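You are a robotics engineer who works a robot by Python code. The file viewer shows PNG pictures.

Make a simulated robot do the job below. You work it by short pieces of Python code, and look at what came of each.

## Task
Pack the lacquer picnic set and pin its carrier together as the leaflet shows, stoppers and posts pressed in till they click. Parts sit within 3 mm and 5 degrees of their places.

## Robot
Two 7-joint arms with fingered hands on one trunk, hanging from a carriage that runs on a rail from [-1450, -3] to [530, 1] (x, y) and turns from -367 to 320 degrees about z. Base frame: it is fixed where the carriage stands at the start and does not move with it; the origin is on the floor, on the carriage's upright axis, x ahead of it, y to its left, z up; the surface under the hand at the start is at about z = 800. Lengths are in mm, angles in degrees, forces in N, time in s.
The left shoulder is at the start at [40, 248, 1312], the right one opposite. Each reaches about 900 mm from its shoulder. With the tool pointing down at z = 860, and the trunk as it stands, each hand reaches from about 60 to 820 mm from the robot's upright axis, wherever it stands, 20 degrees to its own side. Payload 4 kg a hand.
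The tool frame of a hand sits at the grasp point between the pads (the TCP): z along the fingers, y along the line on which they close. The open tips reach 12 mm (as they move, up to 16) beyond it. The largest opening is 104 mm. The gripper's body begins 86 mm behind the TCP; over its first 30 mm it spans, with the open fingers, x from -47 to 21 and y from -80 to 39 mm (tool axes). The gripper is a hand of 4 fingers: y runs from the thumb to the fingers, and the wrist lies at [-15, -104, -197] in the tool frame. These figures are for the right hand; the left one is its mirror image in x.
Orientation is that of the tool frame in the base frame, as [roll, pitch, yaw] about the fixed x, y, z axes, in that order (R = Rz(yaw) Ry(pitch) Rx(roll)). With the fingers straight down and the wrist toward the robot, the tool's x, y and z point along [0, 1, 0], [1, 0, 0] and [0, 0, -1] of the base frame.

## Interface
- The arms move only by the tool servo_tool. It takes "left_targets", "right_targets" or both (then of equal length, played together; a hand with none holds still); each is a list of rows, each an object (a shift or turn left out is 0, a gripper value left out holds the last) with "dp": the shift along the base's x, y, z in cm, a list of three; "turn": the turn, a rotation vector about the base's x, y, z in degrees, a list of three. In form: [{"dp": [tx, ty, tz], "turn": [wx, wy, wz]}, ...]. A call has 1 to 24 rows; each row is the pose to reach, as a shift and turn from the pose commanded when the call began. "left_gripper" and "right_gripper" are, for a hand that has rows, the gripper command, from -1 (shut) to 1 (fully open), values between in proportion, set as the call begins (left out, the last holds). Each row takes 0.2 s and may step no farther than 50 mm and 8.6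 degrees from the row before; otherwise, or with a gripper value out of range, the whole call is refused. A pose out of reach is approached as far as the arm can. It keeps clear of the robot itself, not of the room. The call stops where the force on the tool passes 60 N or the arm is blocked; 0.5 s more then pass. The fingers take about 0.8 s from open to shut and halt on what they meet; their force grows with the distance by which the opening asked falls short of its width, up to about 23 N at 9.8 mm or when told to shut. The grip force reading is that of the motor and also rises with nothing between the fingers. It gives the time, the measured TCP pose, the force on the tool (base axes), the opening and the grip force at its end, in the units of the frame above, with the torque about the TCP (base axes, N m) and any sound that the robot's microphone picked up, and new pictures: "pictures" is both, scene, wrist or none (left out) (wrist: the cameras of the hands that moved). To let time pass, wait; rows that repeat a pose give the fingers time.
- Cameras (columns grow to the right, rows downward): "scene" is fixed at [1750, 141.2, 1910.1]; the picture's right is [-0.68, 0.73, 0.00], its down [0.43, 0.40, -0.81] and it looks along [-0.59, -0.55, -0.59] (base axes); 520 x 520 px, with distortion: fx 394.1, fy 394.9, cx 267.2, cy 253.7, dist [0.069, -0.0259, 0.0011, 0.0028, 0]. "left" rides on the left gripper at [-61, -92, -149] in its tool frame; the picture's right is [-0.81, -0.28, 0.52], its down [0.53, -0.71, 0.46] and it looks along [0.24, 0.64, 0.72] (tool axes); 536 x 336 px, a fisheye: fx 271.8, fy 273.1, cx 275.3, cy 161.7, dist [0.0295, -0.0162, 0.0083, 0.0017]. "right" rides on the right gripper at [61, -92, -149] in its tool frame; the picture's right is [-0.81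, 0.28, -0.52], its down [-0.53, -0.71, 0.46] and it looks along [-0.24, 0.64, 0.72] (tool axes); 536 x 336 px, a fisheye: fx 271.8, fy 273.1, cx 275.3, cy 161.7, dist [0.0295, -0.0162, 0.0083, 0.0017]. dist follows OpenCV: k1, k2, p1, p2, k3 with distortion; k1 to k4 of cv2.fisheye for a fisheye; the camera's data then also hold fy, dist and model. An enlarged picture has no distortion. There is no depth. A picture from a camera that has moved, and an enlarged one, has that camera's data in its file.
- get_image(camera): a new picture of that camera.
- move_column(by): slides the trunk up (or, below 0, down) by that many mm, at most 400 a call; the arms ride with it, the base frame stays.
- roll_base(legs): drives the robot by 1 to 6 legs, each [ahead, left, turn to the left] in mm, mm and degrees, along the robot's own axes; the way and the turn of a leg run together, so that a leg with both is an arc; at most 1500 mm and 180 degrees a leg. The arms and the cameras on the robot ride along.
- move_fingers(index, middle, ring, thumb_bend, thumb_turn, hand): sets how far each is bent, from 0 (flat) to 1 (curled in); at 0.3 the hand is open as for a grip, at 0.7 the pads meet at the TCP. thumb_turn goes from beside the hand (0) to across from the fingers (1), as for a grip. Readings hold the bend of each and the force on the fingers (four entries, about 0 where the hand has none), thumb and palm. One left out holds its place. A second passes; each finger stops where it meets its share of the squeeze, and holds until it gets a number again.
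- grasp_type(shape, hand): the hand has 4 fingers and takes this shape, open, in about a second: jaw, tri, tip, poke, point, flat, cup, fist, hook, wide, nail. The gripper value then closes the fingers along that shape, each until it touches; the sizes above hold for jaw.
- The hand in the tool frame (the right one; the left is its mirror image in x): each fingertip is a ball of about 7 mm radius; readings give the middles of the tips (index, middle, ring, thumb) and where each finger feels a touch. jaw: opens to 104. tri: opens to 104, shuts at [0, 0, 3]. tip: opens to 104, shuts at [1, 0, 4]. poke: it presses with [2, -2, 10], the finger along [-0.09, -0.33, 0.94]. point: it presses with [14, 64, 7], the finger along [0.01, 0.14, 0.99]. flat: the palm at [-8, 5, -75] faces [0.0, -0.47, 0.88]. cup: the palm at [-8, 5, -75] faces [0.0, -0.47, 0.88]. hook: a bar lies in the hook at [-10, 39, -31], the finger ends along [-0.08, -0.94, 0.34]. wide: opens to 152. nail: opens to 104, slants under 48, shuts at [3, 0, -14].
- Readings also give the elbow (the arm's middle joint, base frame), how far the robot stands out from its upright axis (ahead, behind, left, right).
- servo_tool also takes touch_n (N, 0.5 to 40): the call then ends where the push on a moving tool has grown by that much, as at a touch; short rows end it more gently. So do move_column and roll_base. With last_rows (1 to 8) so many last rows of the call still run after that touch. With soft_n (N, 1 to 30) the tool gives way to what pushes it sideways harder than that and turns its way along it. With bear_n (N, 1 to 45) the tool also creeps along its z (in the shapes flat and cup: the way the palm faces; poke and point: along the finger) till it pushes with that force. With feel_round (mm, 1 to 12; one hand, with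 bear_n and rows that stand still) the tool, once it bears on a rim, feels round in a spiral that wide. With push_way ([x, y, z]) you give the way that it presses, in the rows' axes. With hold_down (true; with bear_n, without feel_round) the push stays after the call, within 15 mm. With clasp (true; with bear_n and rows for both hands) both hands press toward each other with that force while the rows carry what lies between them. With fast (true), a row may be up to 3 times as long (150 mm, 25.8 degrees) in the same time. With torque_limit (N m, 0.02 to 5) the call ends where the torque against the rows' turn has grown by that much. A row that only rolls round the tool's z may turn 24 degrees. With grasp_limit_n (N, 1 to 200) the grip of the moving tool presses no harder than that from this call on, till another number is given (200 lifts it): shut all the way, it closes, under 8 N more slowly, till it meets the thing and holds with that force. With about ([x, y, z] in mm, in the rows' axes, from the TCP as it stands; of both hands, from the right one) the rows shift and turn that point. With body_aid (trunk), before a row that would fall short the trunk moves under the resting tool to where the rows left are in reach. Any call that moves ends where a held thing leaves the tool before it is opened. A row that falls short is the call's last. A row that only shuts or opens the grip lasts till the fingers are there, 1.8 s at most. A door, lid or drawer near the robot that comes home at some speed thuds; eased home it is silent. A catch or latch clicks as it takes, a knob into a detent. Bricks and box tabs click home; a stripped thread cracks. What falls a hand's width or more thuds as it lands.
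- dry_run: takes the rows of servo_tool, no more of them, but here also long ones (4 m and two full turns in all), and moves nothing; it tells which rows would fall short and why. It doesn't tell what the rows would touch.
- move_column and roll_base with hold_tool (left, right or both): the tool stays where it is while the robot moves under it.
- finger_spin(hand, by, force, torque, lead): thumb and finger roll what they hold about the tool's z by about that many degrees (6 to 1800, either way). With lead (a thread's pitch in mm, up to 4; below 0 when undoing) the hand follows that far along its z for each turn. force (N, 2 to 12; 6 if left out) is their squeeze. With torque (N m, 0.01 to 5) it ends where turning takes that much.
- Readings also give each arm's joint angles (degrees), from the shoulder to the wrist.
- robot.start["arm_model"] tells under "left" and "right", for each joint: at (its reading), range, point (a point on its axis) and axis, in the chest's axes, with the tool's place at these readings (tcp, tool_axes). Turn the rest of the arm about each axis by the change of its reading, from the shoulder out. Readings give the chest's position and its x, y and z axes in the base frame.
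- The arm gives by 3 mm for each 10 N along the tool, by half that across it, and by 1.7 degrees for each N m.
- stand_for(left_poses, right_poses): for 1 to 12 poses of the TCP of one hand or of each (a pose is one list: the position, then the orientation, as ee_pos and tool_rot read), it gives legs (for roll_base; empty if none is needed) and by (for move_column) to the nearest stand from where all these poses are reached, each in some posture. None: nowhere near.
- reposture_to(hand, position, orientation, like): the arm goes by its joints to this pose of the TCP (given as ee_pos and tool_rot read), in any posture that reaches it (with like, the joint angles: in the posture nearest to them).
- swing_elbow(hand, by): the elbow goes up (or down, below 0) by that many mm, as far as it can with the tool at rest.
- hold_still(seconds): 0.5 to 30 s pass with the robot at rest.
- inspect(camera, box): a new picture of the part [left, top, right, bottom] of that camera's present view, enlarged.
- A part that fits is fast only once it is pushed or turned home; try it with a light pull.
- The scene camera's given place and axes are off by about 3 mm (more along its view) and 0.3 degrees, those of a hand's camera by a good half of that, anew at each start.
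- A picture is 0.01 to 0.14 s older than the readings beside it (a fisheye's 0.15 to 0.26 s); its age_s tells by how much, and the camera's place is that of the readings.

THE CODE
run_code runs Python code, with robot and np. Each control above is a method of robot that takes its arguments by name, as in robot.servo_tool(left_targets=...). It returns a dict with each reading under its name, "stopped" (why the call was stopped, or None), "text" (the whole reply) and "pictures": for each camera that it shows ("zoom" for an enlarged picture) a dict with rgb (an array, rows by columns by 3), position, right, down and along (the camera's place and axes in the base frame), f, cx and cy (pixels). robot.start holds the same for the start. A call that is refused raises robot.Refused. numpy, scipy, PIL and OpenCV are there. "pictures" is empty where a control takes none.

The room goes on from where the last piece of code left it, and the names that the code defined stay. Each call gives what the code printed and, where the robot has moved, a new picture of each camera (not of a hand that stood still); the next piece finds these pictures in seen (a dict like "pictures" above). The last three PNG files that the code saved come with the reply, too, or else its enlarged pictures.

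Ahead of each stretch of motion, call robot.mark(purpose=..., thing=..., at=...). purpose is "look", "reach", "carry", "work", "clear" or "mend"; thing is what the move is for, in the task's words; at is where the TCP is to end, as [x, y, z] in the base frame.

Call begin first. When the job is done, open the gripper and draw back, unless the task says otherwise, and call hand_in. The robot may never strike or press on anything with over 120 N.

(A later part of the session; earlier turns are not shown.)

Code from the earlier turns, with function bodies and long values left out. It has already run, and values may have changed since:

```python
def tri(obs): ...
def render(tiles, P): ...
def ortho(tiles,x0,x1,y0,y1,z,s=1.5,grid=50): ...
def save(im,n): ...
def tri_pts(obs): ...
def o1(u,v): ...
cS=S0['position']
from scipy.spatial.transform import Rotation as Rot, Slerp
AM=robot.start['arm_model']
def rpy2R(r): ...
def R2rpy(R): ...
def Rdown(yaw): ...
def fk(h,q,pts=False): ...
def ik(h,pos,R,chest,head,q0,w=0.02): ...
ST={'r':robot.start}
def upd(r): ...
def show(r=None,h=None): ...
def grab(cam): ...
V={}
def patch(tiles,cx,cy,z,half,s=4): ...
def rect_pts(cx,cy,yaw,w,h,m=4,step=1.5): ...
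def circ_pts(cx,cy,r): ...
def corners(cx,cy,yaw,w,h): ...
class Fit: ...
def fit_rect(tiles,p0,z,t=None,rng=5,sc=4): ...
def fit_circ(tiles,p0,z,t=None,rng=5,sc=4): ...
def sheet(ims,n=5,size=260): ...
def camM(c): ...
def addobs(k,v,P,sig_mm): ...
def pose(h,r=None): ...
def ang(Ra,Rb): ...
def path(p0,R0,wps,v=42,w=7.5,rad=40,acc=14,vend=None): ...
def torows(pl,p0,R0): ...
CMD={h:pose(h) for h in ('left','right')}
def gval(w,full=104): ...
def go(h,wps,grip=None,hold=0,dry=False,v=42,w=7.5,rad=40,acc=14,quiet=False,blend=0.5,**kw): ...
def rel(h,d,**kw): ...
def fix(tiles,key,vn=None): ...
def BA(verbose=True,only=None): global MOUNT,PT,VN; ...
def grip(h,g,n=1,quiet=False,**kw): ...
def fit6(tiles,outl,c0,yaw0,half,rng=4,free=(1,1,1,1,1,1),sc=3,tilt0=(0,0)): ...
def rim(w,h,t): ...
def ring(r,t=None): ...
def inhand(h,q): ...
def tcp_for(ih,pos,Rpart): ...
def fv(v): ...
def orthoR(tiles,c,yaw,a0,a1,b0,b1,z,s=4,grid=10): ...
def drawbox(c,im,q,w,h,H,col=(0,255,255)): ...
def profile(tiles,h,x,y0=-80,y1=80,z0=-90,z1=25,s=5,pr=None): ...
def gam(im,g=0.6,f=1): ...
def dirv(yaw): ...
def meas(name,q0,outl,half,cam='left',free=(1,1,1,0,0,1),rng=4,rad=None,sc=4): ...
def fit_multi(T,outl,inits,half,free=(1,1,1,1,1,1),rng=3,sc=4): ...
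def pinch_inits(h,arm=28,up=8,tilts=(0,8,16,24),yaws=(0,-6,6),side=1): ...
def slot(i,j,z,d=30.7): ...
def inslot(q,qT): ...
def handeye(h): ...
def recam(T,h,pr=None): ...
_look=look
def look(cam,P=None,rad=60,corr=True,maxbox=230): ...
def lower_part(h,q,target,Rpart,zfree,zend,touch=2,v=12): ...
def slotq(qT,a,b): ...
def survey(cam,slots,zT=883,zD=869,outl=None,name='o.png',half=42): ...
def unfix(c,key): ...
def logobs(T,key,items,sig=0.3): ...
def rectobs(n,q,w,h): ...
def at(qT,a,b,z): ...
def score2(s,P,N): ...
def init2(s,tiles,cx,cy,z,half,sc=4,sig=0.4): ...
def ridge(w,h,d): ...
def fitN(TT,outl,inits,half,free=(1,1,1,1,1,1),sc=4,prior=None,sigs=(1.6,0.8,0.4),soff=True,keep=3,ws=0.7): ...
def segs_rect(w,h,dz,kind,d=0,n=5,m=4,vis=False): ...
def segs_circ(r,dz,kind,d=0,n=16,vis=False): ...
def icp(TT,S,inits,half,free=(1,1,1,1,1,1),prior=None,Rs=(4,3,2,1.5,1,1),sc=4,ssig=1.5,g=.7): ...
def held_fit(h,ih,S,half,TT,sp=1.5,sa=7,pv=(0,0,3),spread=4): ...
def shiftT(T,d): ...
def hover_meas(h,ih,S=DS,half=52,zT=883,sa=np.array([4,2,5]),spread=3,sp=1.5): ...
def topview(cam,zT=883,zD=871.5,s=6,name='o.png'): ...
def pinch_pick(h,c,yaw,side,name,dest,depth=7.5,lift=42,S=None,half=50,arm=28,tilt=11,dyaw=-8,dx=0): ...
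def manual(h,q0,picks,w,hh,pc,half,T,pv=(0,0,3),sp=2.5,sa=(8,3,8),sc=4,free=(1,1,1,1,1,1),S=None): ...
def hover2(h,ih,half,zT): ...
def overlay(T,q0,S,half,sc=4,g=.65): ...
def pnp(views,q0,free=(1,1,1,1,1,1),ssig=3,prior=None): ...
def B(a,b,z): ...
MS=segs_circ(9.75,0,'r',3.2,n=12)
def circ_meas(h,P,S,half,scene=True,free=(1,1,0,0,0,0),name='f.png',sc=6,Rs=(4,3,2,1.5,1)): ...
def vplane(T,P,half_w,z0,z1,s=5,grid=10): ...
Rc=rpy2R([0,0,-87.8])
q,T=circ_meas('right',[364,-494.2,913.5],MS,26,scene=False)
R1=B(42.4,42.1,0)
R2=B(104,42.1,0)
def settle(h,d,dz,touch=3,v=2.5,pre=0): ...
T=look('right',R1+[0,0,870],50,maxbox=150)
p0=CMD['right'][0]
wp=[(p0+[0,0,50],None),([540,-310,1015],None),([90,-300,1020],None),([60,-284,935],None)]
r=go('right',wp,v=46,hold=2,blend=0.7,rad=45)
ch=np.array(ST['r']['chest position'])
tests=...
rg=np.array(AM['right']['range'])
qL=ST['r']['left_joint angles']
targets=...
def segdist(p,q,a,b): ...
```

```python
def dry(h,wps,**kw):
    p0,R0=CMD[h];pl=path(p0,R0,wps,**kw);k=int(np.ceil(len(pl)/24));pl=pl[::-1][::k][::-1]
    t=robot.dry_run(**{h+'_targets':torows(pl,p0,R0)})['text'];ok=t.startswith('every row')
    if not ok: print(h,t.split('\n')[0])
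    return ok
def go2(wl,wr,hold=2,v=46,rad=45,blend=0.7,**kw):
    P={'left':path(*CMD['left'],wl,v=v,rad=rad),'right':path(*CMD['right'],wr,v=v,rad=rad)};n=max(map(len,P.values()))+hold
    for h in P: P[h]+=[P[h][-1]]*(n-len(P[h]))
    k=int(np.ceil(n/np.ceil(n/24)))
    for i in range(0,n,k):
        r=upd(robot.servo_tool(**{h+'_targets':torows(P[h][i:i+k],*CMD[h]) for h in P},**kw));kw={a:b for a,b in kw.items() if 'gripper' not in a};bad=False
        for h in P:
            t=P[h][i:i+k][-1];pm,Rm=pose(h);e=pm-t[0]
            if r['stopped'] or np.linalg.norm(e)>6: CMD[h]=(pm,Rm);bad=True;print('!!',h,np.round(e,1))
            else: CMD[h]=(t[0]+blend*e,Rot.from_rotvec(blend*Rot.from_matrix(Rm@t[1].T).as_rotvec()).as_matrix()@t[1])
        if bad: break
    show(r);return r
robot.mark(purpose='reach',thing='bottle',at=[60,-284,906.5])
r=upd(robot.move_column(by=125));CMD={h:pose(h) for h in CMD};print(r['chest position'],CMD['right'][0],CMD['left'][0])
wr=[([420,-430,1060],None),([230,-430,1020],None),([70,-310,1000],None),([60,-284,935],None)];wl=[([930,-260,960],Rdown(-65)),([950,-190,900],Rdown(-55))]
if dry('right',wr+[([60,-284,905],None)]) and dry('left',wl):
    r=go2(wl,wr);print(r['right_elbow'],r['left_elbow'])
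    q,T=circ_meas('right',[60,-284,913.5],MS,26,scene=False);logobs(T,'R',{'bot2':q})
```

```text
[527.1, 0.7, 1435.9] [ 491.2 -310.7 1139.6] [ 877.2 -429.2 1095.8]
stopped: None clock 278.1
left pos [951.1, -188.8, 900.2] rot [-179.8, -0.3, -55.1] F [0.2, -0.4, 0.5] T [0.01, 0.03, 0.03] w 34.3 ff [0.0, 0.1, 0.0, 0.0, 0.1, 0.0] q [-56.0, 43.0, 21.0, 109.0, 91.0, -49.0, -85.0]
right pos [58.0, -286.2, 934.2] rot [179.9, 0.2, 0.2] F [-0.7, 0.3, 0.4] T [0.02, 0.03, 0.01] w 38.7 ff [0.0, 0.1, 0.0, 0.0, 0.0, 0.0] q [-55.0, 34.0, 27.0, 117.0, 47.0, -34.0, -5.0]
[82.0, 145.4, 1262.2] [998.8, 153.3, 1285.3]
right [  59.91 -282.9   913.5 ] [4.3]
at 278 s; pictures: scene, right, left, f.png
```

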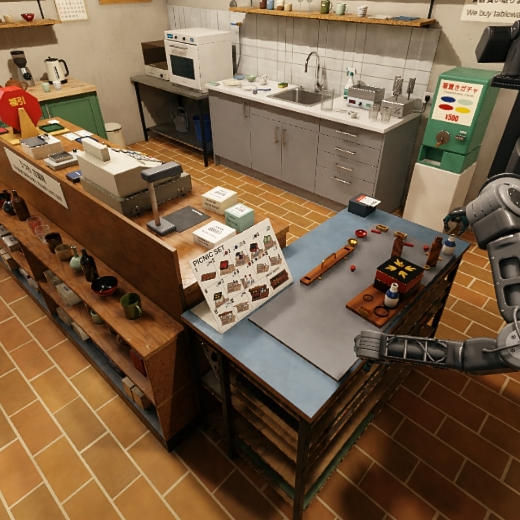

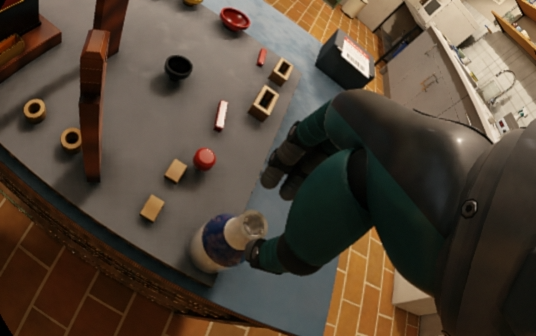

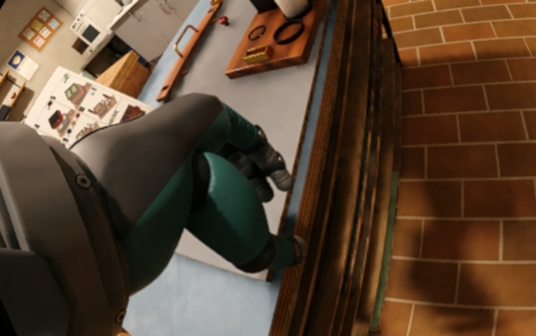

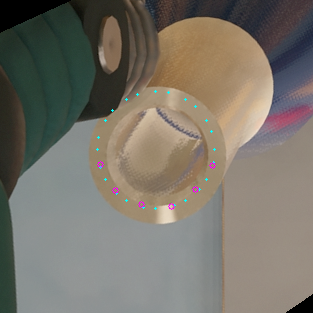

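```python
V['R6']=recam(grab('right'),'right')
r=go('right',[([60.2,-283.8,906.5],None)],v=14,acc=7,blend=0.7)
wr=[([60,-290,990],None),([110,-400,1085],None),([430,-440,1085],None),(R2+[0,-15,1040],None),(R2+[0,0,945],None)]
if np.linalg.norm(r['right_force'])<2.5 and dry('right',wr):
    r=grip('right',-1,grasp_limit_n=16,quiet=True)
    robot.mark(purpose='carry',thing='bottle',at=[float(R2[0]),float(R2[1]),926.5])
    wr[0]=(CMD['right'][0]+[0,0,85],None)
    r=go('right',wr,v=42,acc=9,hold=3,blend=0.7,rad=60);print(r['right_mean force'],r['right_fingertips'],r['right_elbow'])
    T=look('right',R2+[0,0,870],50,maxbox=150);TS=look('scene',R2+[0,0,880],60,maxbox=80);TL=fix(_look('left',R2+[0,0,860],50,False,maxbox=100),'L')
    save(np.hstack([vplane(TS,R2,45,815,965,4),vplane(TL,R2,45,815,965,4),vplane(T,R2,45,815,965,4)]),'v.png')
    for t in (TS,TL,T): d=R2[:2]-t[0]['position'][:2];d/=np.linalg.norm(d);print('t',np.round([d[1],-d[0]],2))
```

```text
stopped: None clock 279.3
right pos [60.3, -283.7, 908.4] rot [179.9, 0.2, 0.2] F [-0.5, -0.6, -0.1] T [0.0, 0.0, -0.03] w 38.7 ff [0.1, 0.0, 0.1, 0.0, 0.1, 0.0] q [-53.0, 33.0, 23.0, 113.0, 46.0, -32.0, -6.0]
stopped: None clock 286.9
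right pos [649.2, -298.4, 942.9] rot [-179.7, 0.0, 0.0] F [0.0, 0.6, -1.0] T [-0.03, 0.0, 0.04] w 13.8 ff [6.7, 11.7, 0.0, 0.1, 13.8, 0.1] q [0.0, 0.0, -66.0, 100.0, -34.0, -85.0, 66.0]
right_touch [[6.4, 9.2, 3.8], [-5.0, 11.2, 4.7], None, [1.3, -10.4, 3.3]]
[-0.19, -0.14, -1.1] [[9.1, 12.1, 3.7], [-8.5, 13.5, 3.9], [-25.5, -3.9, -66.1], [0.5, -14.2, 3.7]] [309.8, -62.9, 1114.8]
t [-0.37  0.93]
t [-0.52  0.86]
t [-0.79  0.61]
at 287 s; pictures: scene, right, v.png
```

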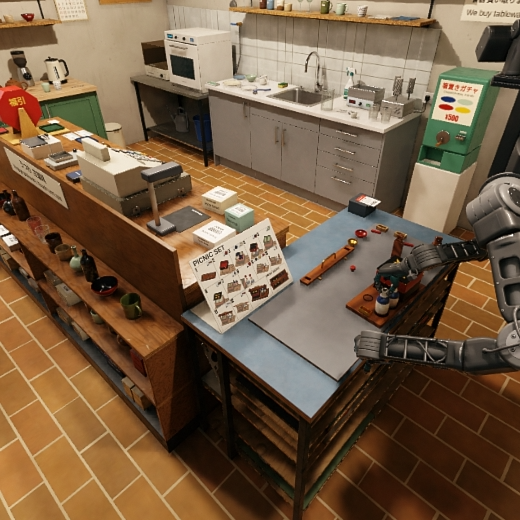

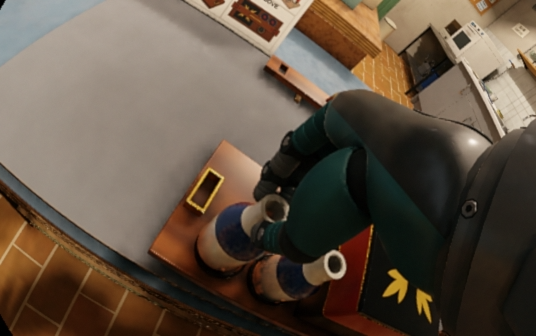

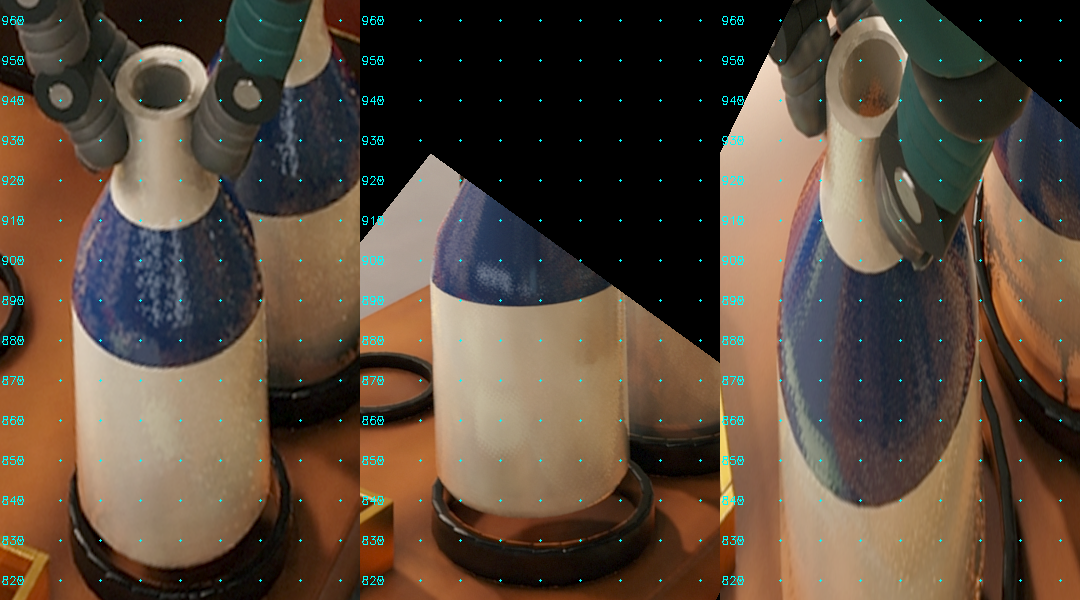

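```python
p,R=CMD['right'];bot=p+[0,0,-97];dR=rpy2R([-1.8,0,0])
r=go('right',[(bot+dR@(p-bot)+[-7.0,-1.1,0],dR@R)],v=4,acc=3,hold=2,blend=0.0)
def bviews(P,z0=815,z1=965,zc=870):
    T=look('right',np.r_[P[:2],zc],50,maxbox=150);TS=look('scene',np.r_[P[:2],zc+10],60,maxbox=80);TL=fix(_look('left',np.r_[P[:2],860],50,False,maxbox=100),'L')
    save(np.hstack([vplane(TS,P,45,z0,z1,4),vplane(TL,P,45,z0,z1,4),vplane(T,P,45,z0,z1,4)]),'v.png')
bviews(R2,800,900)
```

```text
stopped: None clock 288.0
right pos [641.0, -295.8, 942.6] rot [178.5, -0.1, 0.1] F [-0.3, -0.2, -1.9] T [-0.01, 0.02, -0.04] w 13.8 ff [6.5, 11.6, 0.0, 0.1, 13.9, 0.0] q [-1.0, 2.0, -66.0, 101.0, -35.0, -84.0, 67.0]
right_touch [[5.8, 8.9, 4.0], [-4.9, 11.1, 5.3], None, [0.8, -9.4, 2.7]]
at 288 s; pictures: scene, right, v.png
```

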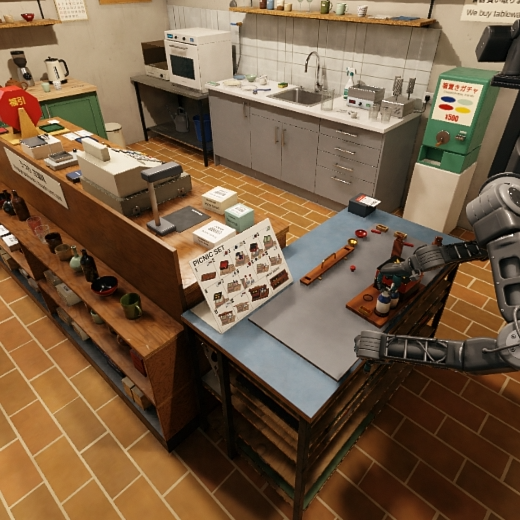

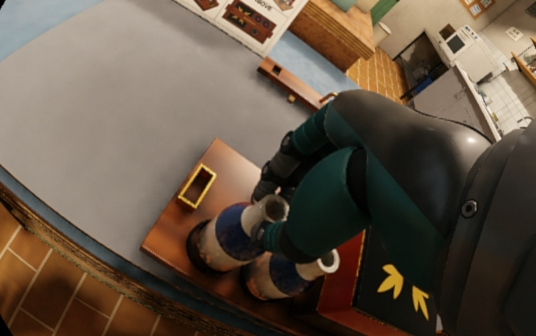

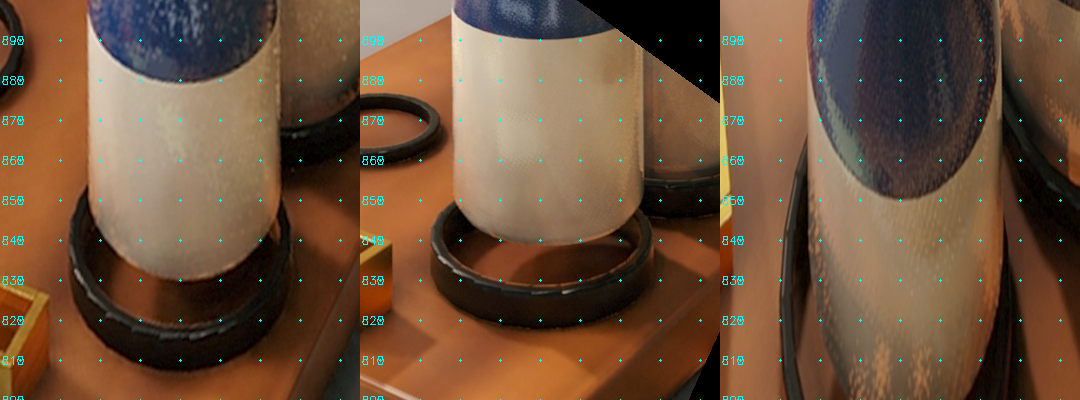

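```python
r=settle('right',[0.9,-0.8],20,pre=2)
bviews(R2)
```

```text
stopped: stopped in row 5 (right hand): the force on the tool changed by as much as was asked; the commanded pose now lies on the row's line, as far along as the tool got clock 290.1
right pos [642.4, -295.5, 935.4] rot [178.5, -0.1, 0.1] F [0.8, 0.3, 0.0] T [-0.01, 0.02, 0.01] w 15.2 ff [4.7, 11.1, 0.0, 0.0, 14.9, 0.0] q [-1.0, 2.0, -66.0, 100.0, -35.0, -83.0, 68.0]
right_touch [[5.0, 8.6, 3.5], [-5.5, 11.5, 5.9], None, [0.8, -10.5, 2.4]]
at 290 s; pictures: scene, right, v.png
```

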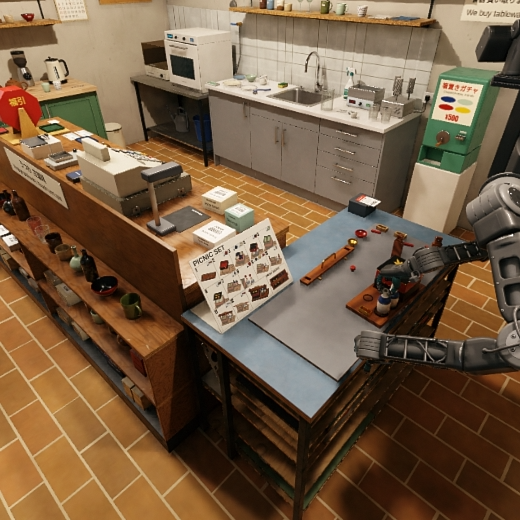

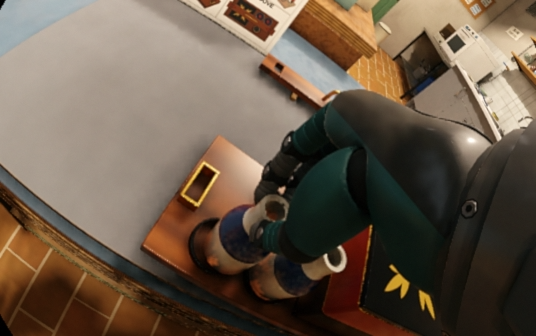

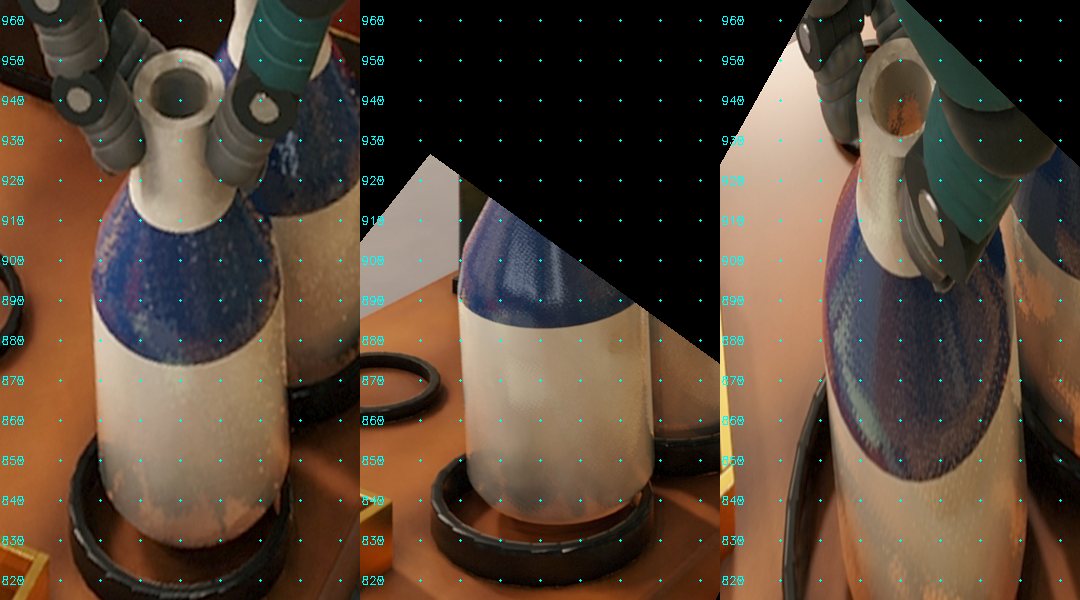

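```python
robot.mark(purpose='mend',thing='bottle',at=[float(R2[0]),float(R2[1]),928])
p,R=CMD['right']
r=go('right',[(p+[0,0,5],None),(p+[0.4,-0.2,5.5],rpy2R([0,-5,0])@R)],v=4,acc=3,w=2.5,rad=2,hold=2,blend=0.3)
bviews(R2,800,900)
```

```text
stopped: None clock 291.5
right pos [641.5, -297.2, 941.3] rot [178.1, -5.1, 0.2] F [-0.2, 0.6, -1.4] T [0.03, 0.0, 0.01] w 14.7 ff [7.7, 13.9, 0.1, 0.0, 14.7, 0.1] q [-2.0, 4.0, -65.0, 103.0, -34.0, -79.0, 70.0]
right_touch [[5.2, 9.6, 4.0], [-6.3, 10.8, 5.4], None, [0.0, -10.7, 3.4]]
at 292 s; pictures: scene, right, v.png
```

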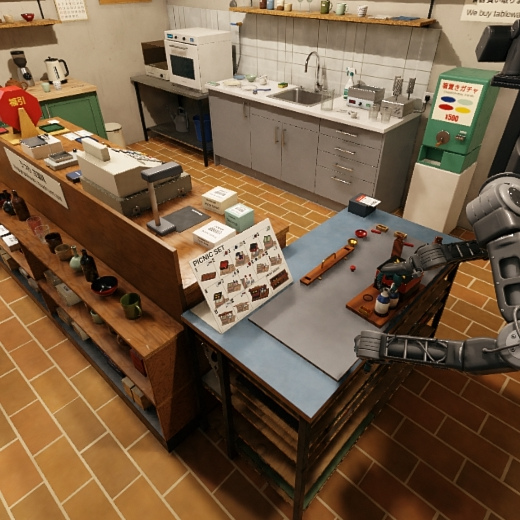

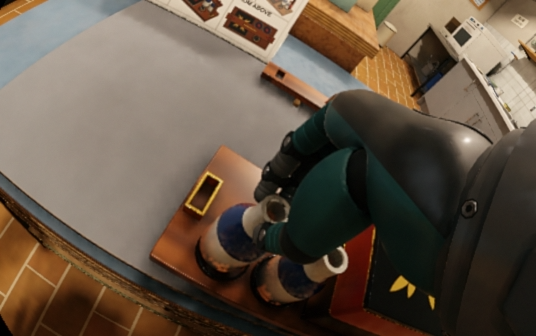

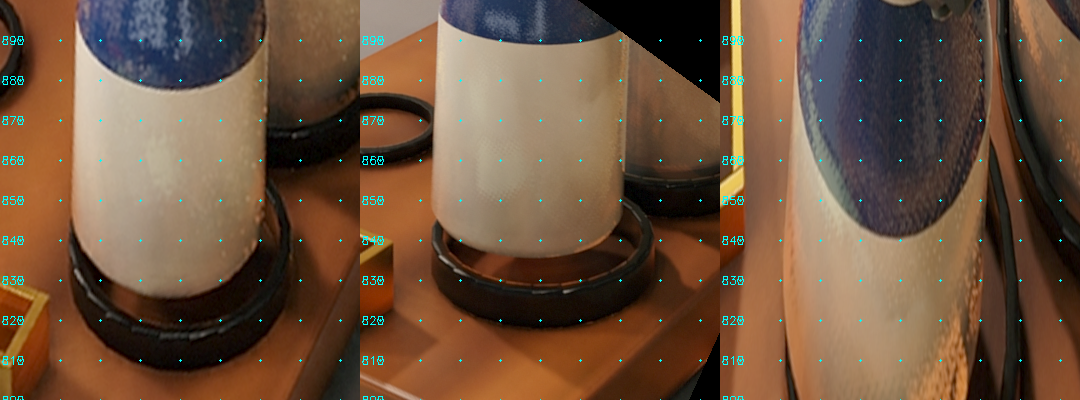

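```python
p,R=CMD['right']
r=go('right',[(p+[0.3,0.6,0],rpy2R([0.5,3.2,0])@R)],v=3,acc=2,w=1.5,hold=3,blend=0.3)
bviews(R2,800,900)
```

```text
stopped: None clock 293.0
right pos [642.0, -296.9, 941.0] rot [178.7, -2.2, 0.1] F [0.1, 0.7, -1.4] T [0.02, 0.02, -0.04] w 14.7 ff [7.8, 13.5, 0.0, 0.0, 14.4, 0.1] q [-1.0, 3.0, -65.0, 102.0, -35.0, -82.0, 68.0]
right_touch [[5.0, 10.0, 3.0], [-5.0, 12.1, 5.1], None, [-0.3, -9.7, 3.1]]
at 293 s; pictures: scene, v.png
```

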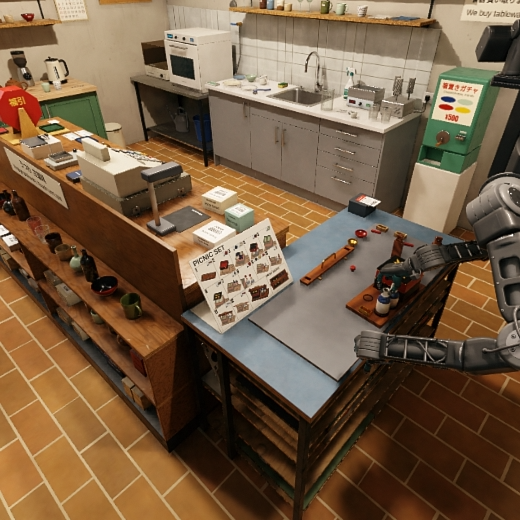

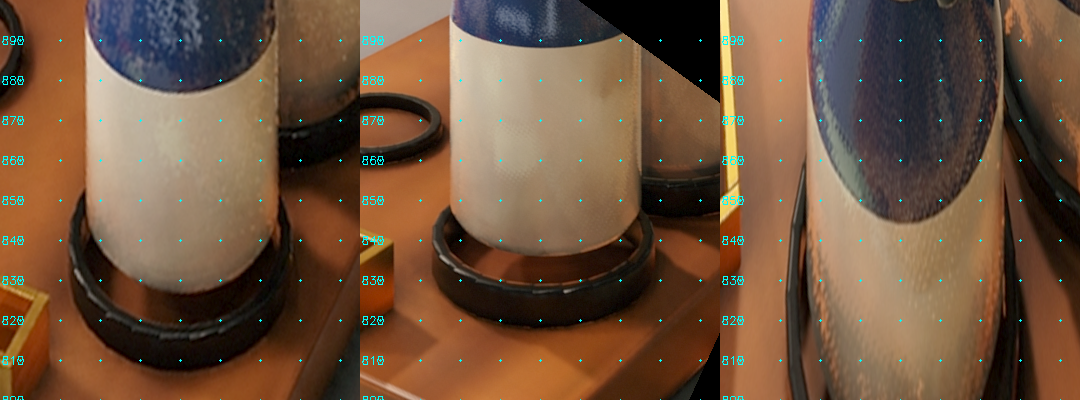

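```python
robot.mark(purpose='carry',thing='bottle',at=[float(R2[0]),float(R2[1]),928])
r=go('right',[(CMD['right'][0]+[0.9,-0.8,-2],None),(CMD['right'][0]+[0.9,-0.8,-7],None)],v=1.5,acc=1.5,rad=1,hold=1,blend=0.0,touch_n=2.5)
bviews(R2,800,900)
```

```text
stopped: None clock 294.6
right pos [643.3, -297.4, 935.6] rot [178.7, -2.2, 0.0] F [-0.9, 0.2, -1.7] T [0.01, -0.01, 0.03] w 14.3 ff [7.8, 12.9, 0.1, 0.1, 14.0, 0.0] q [-1.0, 2.0, -65.0, 100.0, -35.0, -81.0, 69.0]
right_touch [[5.0, 10.0, 4.0], [-5.5, 10.4, 4.7], None, [0.6, -9.2, 2.3]]
at 295 s; pictures: scene, right, v.png
```

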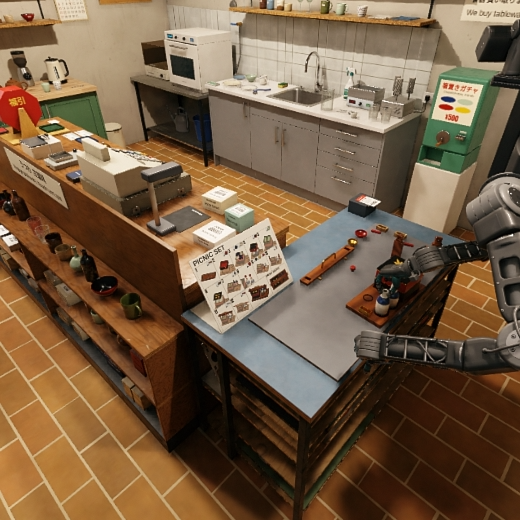

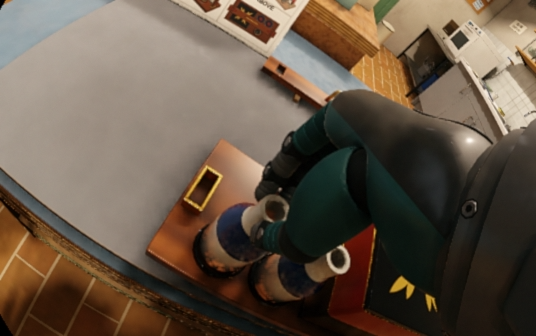

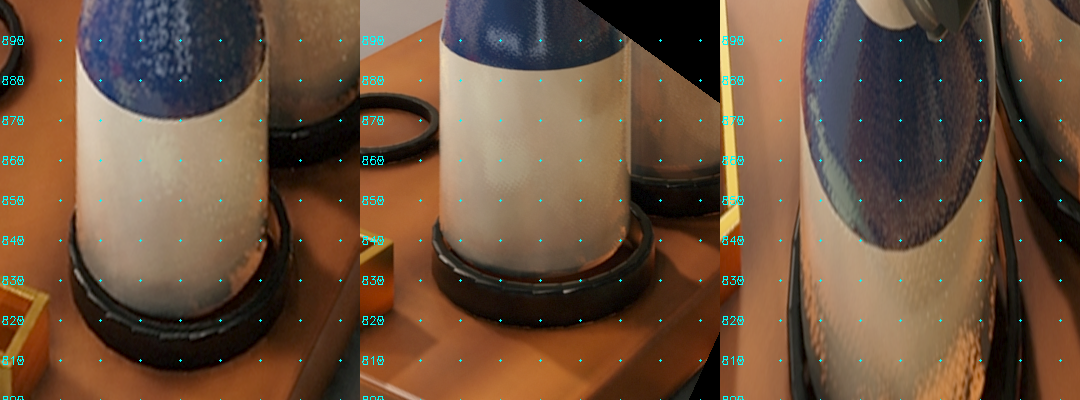

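```python
p=CMD['right'][0]
r=go('right',[(p+[0,1.7,0],None)],v=1,acc=1,blend=0.0,quiet=True)
r=rel('right',[0,0,-12],v=2,acc=2,touch_n=3,blend=0.0)
bviews(R2,800,900)
```

```text
!! short by [ 1.1 -0.6  4.8] 0.2
stopped: stopped in row 7 (right hand): the force on the tool changed by as much as was asked; the commanded pose now lies on the row's line, as far along as the tool got clock 297.2
right pos [644.5, -295.7, 926.8] rot [178.7, -2.2, 0.1] F [0.4, 0.3, 0.3] T [0.03, 0.01, 0.0] w 13.8 ff [7.0, 14.0, 0.1, 0.0, 14.5, 0.0] q [-2.0, 2.0, -65.0, 99.0, -35.0, -80.0, 69.0]
right_touch [[4.7, 10.0, 2.7], [-5.3, 10.6, 4.8], None, [-0.1, -10.0, 3.1]]
at 297 s; pictures: scene, right, v.png
```

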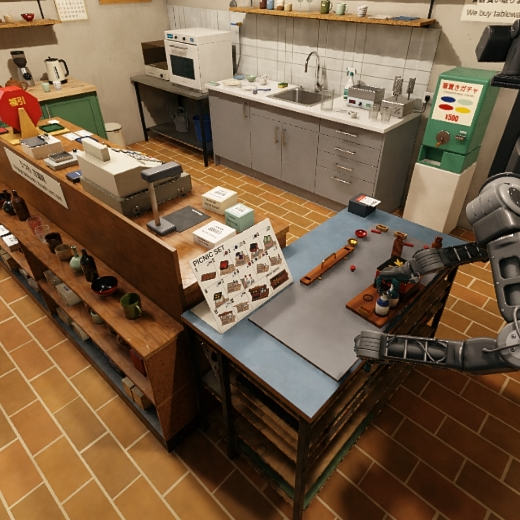

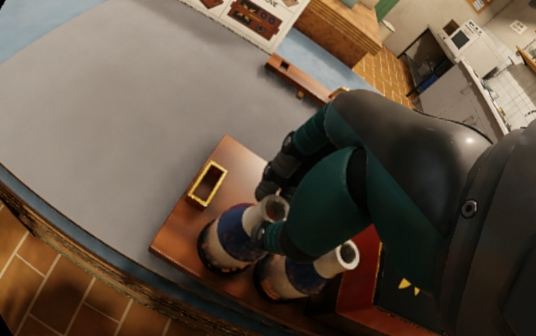

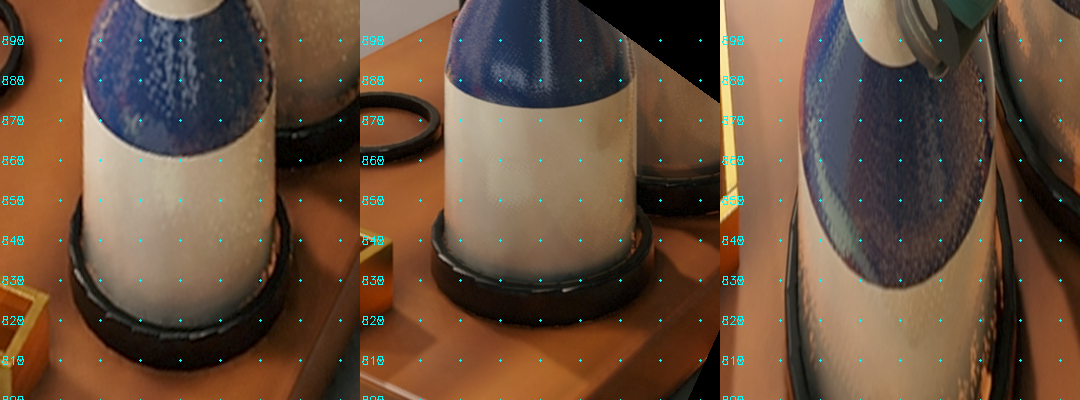

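```python
robot.mark(purpose='clear',thing='bottle',at=[560,-360,985])
r=grip('right',gval(38),quiet=True)
p0=CMD['right'][0]
r=go('right',[(p0+[0,0,50],None),([560,-365,990],Rdown(0))],v=36,hold=2,blend=0.7,rad=20)
MSe=segs_circ(11.5,0,'e',n=16)+segs_circ(7.9,0,'e',n=12)
T=look('right',(R1+R2)/2+[0,0,930],55,maxbox=120);TS=look('scene',(R1+R2)/2+[0,0,930],55,maxbox=60);ims=[];MO=[]
for Rr in (R1,R2):
    q,o,val,im=icp([T],MSe,[np.r_[Rr[:2],934,0,0,0]],18,free=(1,1,1,0,0,0),sc=8,Rs=(2,1.5,1,.8));print(np.round(q[:3],2),val,np.round(q[:2]-Rr[:2],1));ims.append(im);MO.append(q[:3])
    q,o,val,im=icp([TS],MSe,[np.r_[Rr[:2],934,0,0,0]],18,free=(1,1,0,0,0,0),sc=8,Rs=(3,2,1.5,1,.8));print('S',np.round(q[:3],2),val);ims.append(im)
save(np.hstack(ims),'f1.png')
robot.mark(purpose='reach',thing='stopper',at=[474.5,-530,833])
r=go('right',[([490,-500,960],None),([474.5,-530,868],None)],grip=gval(40),hold=2,blend=0.7)
SS=segs_circ(9.3,0,'e',n=16)
T=look('right',[474.5,-530,828],30);TS=look('scene',[474.5,-530,828],30)
save(np.hstack([gam(orthoR(T,[474.5,-530],0,-22,22,-22,22,836,8),.7),gam(orthoR(TS,[474.5,-530],0,-22,22,-22,22,836,8),.7),vplane(TS,[474.5,-530],22,803,847,8)]),'f.png');print(T[0]['position'])
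```

```text
stopped: None clock 300.2
right pos [560.3, -364.2, 991.3] rot [179.9, 0.2, 0.1] F [0.6, -0.6, 0.5] T [-0.04, 0.03, 0.0] w 38.3 ff [0.0, 0.0, 0.0, 0.0, 0.1, 0.0] q [2.0, 10.0, -54.0, 114.0, -24.0, -86.0, 55.0]
[ 580.72 -294.74  932.25] [16.2] [-1.2 -2. ]
S [ 581.99 -293.04  934.  ] [10.4]
[ 645.15 -298.01  931.55] [16.7] [ 1.7 -1.4]
S [ 645.93 -296.16  934.  ] [10.5]
stopped: None clock 302.3
right pos [473.3, -528.6, 869.1] rot [-179.9, 0.2, 0.0] F [-0.4, 0.2, 0.0] T [-0.01, -0.03, 0.03] w 39.0 ff [0.0, 0.0, 0.1, 0.1, 0.1, 0.0] q [15.0, 12.0, -43.0, 80.0, -9.0, -57.0, 50.0]
[ 534.57656726 -440.53031948 1016.19428472]
at 302 s; pictures: scene, right, f1.png, f.png
```

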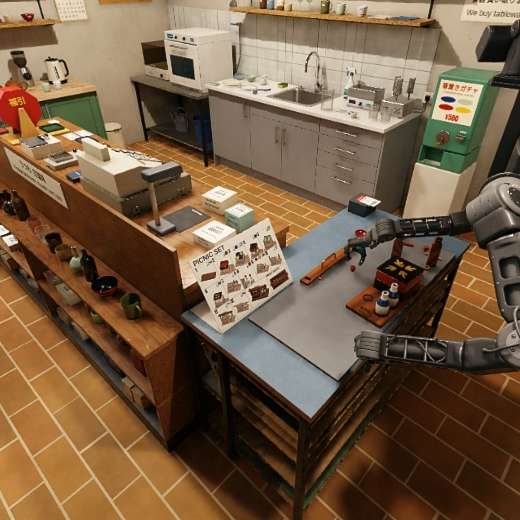

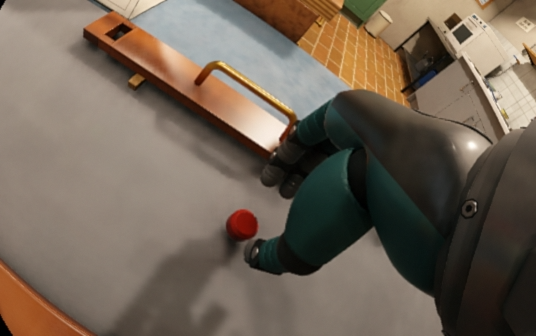

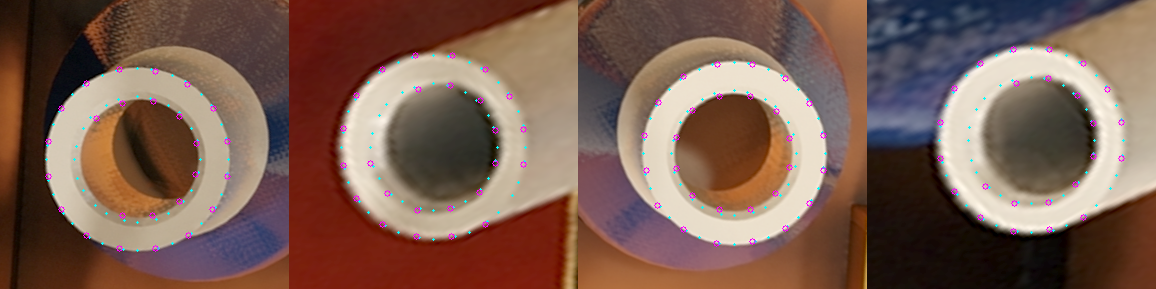

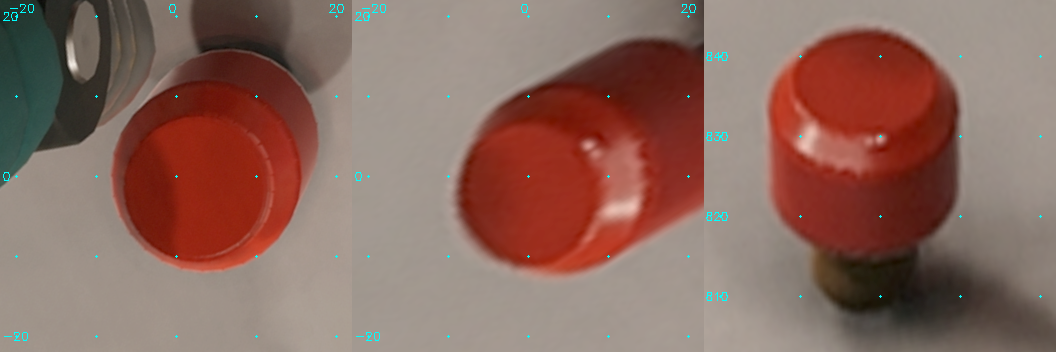

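```python
r=go('right',[([476.8,-531.2,848],None),([476.8,-531.2,830.5],None)],v=14,acc=7,rad=5,blend=0.7)
if np.linalg.norm(r['right_force'])<2.5:
    r=grip('right',-1,grasp_limit_n=20)
    M1=np.array([581.2,-294.2,933]);M2=np.array([645.3,-297.4,933])
    robot.mark(purpose='carry',thing='stopper',at=[581.2,-294.2,941.5])
    p0=CMD['right'][0]
    r=go('right',[(p0+[0,0,70],None),([575,-400,990],None),(M1+[0,0,50],None),(M1+[0,0,27],None)],v=42,acc=10,hold=3,blend=0.7,rad=40);print(r['right_fingertips'])
    def sviews(P,z0=915,z1=975,hw=25,s=8):
        T=look('right',np.r_[P[:2],(z0+z1)/2],28,maxbox=150);TS=look('scene',np.r_[P[:2],(z0+z1)/2],32,maxbox=80)
        save(np.hstack([vplane(TS,P,hw,z0,z1,s),vplane(T,P,hw,z0,z1,s)]),'v.png')
        for t in (TS,T): d=P[:2]-t[0]['position'][:2];L=np.linalg.norm(d);d/=L;print('t',np.round([d[1],-d[0]],2),'tan',round((t[0]['position'][2]-P[2])/L,2))
        return T,TS
    T,TS=sviews(M1)
    save(np.hstack([gam(orthoR(T,M1,0,-25,25,-25,25,z,8),.7) for z in (933,CMD['right'][0][2]+5.2)]),'o.png');print(T[0]['position'],CMD['right'][0])
```

```text
stopped: None clock 303.6
right pos [477.8, -533.3, 829.5] rot [-179.9, 0.2, 0.0] F [0.2, 0.0, -0.1] T [-0.03, 0.0, 0.01] w 39.0 ff [0.0, 0.0, 0.0, 0.1, 0.0, 0.0] q [16.0, 9.0, -43.0, 70.0, -12.0, -51.0, 53.0]
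stopped: None clock 304.9
right pos [477.7, -533.3, 829.5] rot [-179.9, 0.2, 0.0] F [0.5, -1.1, 0.4] T [0.0, 0.02, 0.01] w 18.0 ff [1.3, 0.2, 0.0, 0.0, 1.2, 0.0] q [16.0, 9.0, -43.0, 70.0, -12.0, -51.0, 53.0]
right_touch [[5.6, 8.2, 4.2], None, None, [-0.9, -12.8, 2.8]]
 tips [[8.9, 11.8, 5.6], [-7.4, 16.2, 4.0], [-25.5, -7.5, -55.7], [-0.5, -20.1, 2.5]] gf 12.9
stopped: None clock 308.2
right pos [579.6, -294.9, 958.2] rot [-179.9, 0.2, 0.0] F [0.2, 0.7, 0.0] T [-0.01, -0.01, 0.01] w 15.2 ff [6.6, 7.4, 0.0, 0.1, 12.2, 0.0] q [-1.0, 12.0, -64.0, 113.0, -30.0, -87.0, 65.0]
right_touch [[6.7, 7.4, 4.0], [-7.2, 10.7, 4.9], None, [-0.7, -11.6, 3.1]]
[[7.9, 12.0, 3.9], [-9.3, 14.7, 5.0], [-24.5, -4.6, -66.8], [-0.1, -17.5, 3.2]]
t [-0.35  0.94] tan 0.78
t [-0.83  0.56] tan 1.63
[ 641.068526   -206.34024233 1106.21844407] [ 580.08 -294.69  958.74]
at 308 s; pictures: scene, right, v.png, o.png
```

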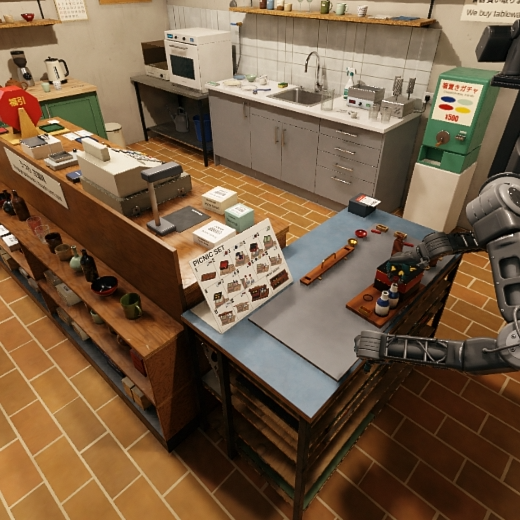

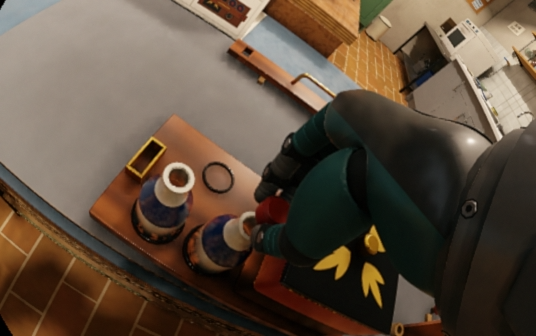

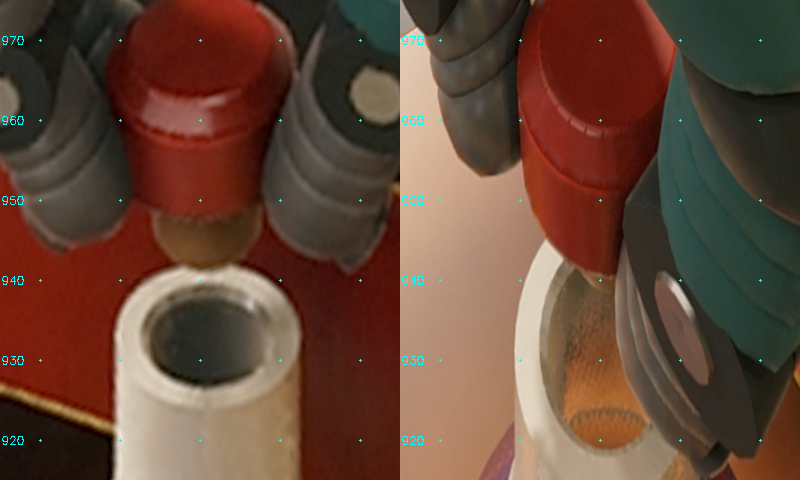

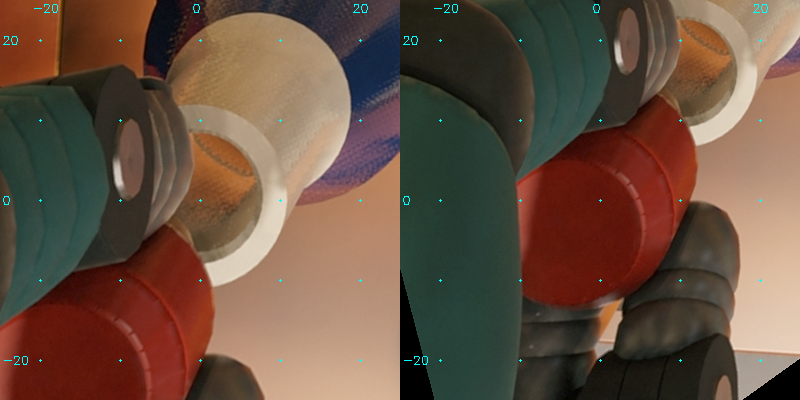

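```python
def turn_about(h,P,rv,d):
    p,R=CMD[h];dR=Rot.from_rotvec(np.radians(rv)).as_matrix();return np.array(P)+dR@(p-np.array(P))+np.array(d),dR@R
top=CMD['right'][0]+[0,0,9]
r=go('right',[turn_about('right',top,[-0.5,-5,0],[1.3,1.6,-7])],v=4,acc=3,w=2.5,hold=2,blend=0.3)
T,TS=sviews(M1,910,970)
```

```text
stopped: None clock 309.3
right pos [581.6, -293.5, 951.7] rot [179.3, -4.6, 0.2] F [-0.5, -0.2, 0.7] T [-0.04, 0.0, 0.01] w 15.2 ff [6.6, 7.4, 0.1, 0.0, 12.2, 0.0] q [-3.0, 14.0, -63.0, 114.0, -29.0, -81.0, 68.0]
right_touch [[6.2, 7.7, 3.8], [-7.4, 10.9, 3.8], None, [-0.5, -12.1, 2.8]]
t [-0.35  0.94] tan 0.78
t [-0.88  0.47] tan 1.65
at 309 s; pictures: scene, right, v.png
```

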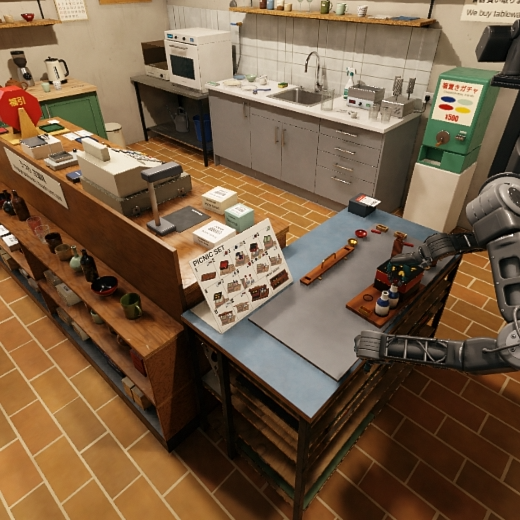

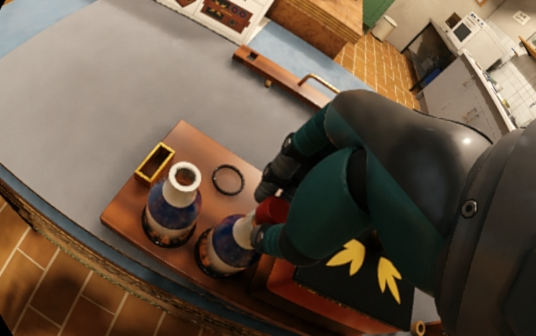

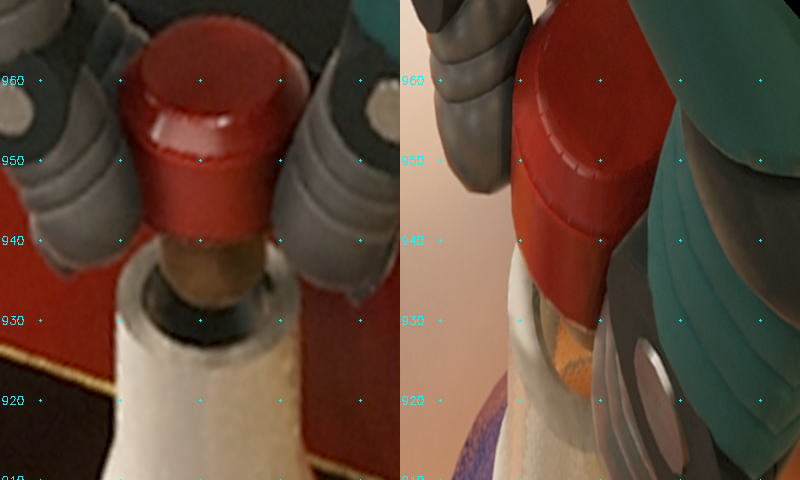

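```python
robot.mark(purpose='work',thing='stopper',at=[582.3,-293.8,937])
p=CMD['right'][0]
r=go('right',[(p+[0.7,-0.3,-1.5],None),(p+[0.7,-0.3,-17],None)],v=2,acc=2,rad=1,blend=0.0,touch_n=5,quiet=True);print(r['text'])
T,TS=sviews(M1,905,965)
```

```text
clock: 311.0
left_ee_pos: [950.8, -188.3, 900.5]
left_tool_rot: [-179.8, -0.3, -55.1]
left_force: [-1.2, 1.0, -0.1]
left_wrist_torque: [-0.01, -0.04, -0.02]
left_gripper_width: 34.3
left_grip_force: 0.1
left_shape: tri
left_bend: [0.57, 0.57, 0.95, 0.57, 1.0]
left_finger forces: [0.0, 0.1, 0.1, 0.0, 0.0, 0.0]
left_fingertips: [[-9.2, 24.2, 4.6], [8.7, 24.3, 4.5], [25.0, -6.4, -56.2], [0.1, -24.7, 3.0]]
left_joint angles: [-56.4, 43.4, 20.6, 108.5, 90.9, -48.7, -84.7]
left_elbow: [1001.1, 155.9, 1289.0]
right_ee_pos: [582.1, -294.0, 946.9]
right_tool_rot: [179.3, -4.6, 0.2]
right_force: [-0.2, 0.6, 0.6]
right_wrist_torque: [-0.03, -0.01, -0.02]
right_gripper_width: 14.8
right_grip_force: 20.2
right_shape: tri
right_bend: [0.67, 0.64, 1.0, 0.63, 1.0]
right_finger forces: [7.7, 9.3, 0.0, 0.1, 17.7, 0.0]
right_fingertips: [[9.2, 10.9, 3.8], [-9.9, 15.3, 4.3], [-24.5, -4.6, -66.8], [-0.6, -16.0, 3.4]]
right_touch: [[6.5, 8.5, 4.7], [-7.9, 11.3, 2.3], -, [-1.6, -11.9, 3.5]]
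right_joint angles: [-2.3, 14.5, -64.0, 113.4, -28.9, -80.8, 69.2]
right_elbow: [227.2, -50.6, 1118.3]
right joints allow a turn about the tool's z of: [50.0, -290.0]
trunk travel left (down, up): [-559.0, 204.0]
robot x, y, heading: [526.6, 3.3, -87.9]
stands out: [349.0, 210.0, 575.0, 372.0]
chest position: [528.3, 0.5, 1436.0]
chest axes: [[0.0392, -0.9992, 0.0], [0.9992, 0.0392, 0.0], [0.0, 0.0, 1.0]]
stopped in row 6 (right hand): the force on the tool changed by as much as was asked; the commanded pose now lies on the row's line, as far along as the tool got
t [-0.35  0.94] tan 0.78
t [-0.88  0.48] tan 1.6
at 311 s; pictures: scene, right, v.png
```

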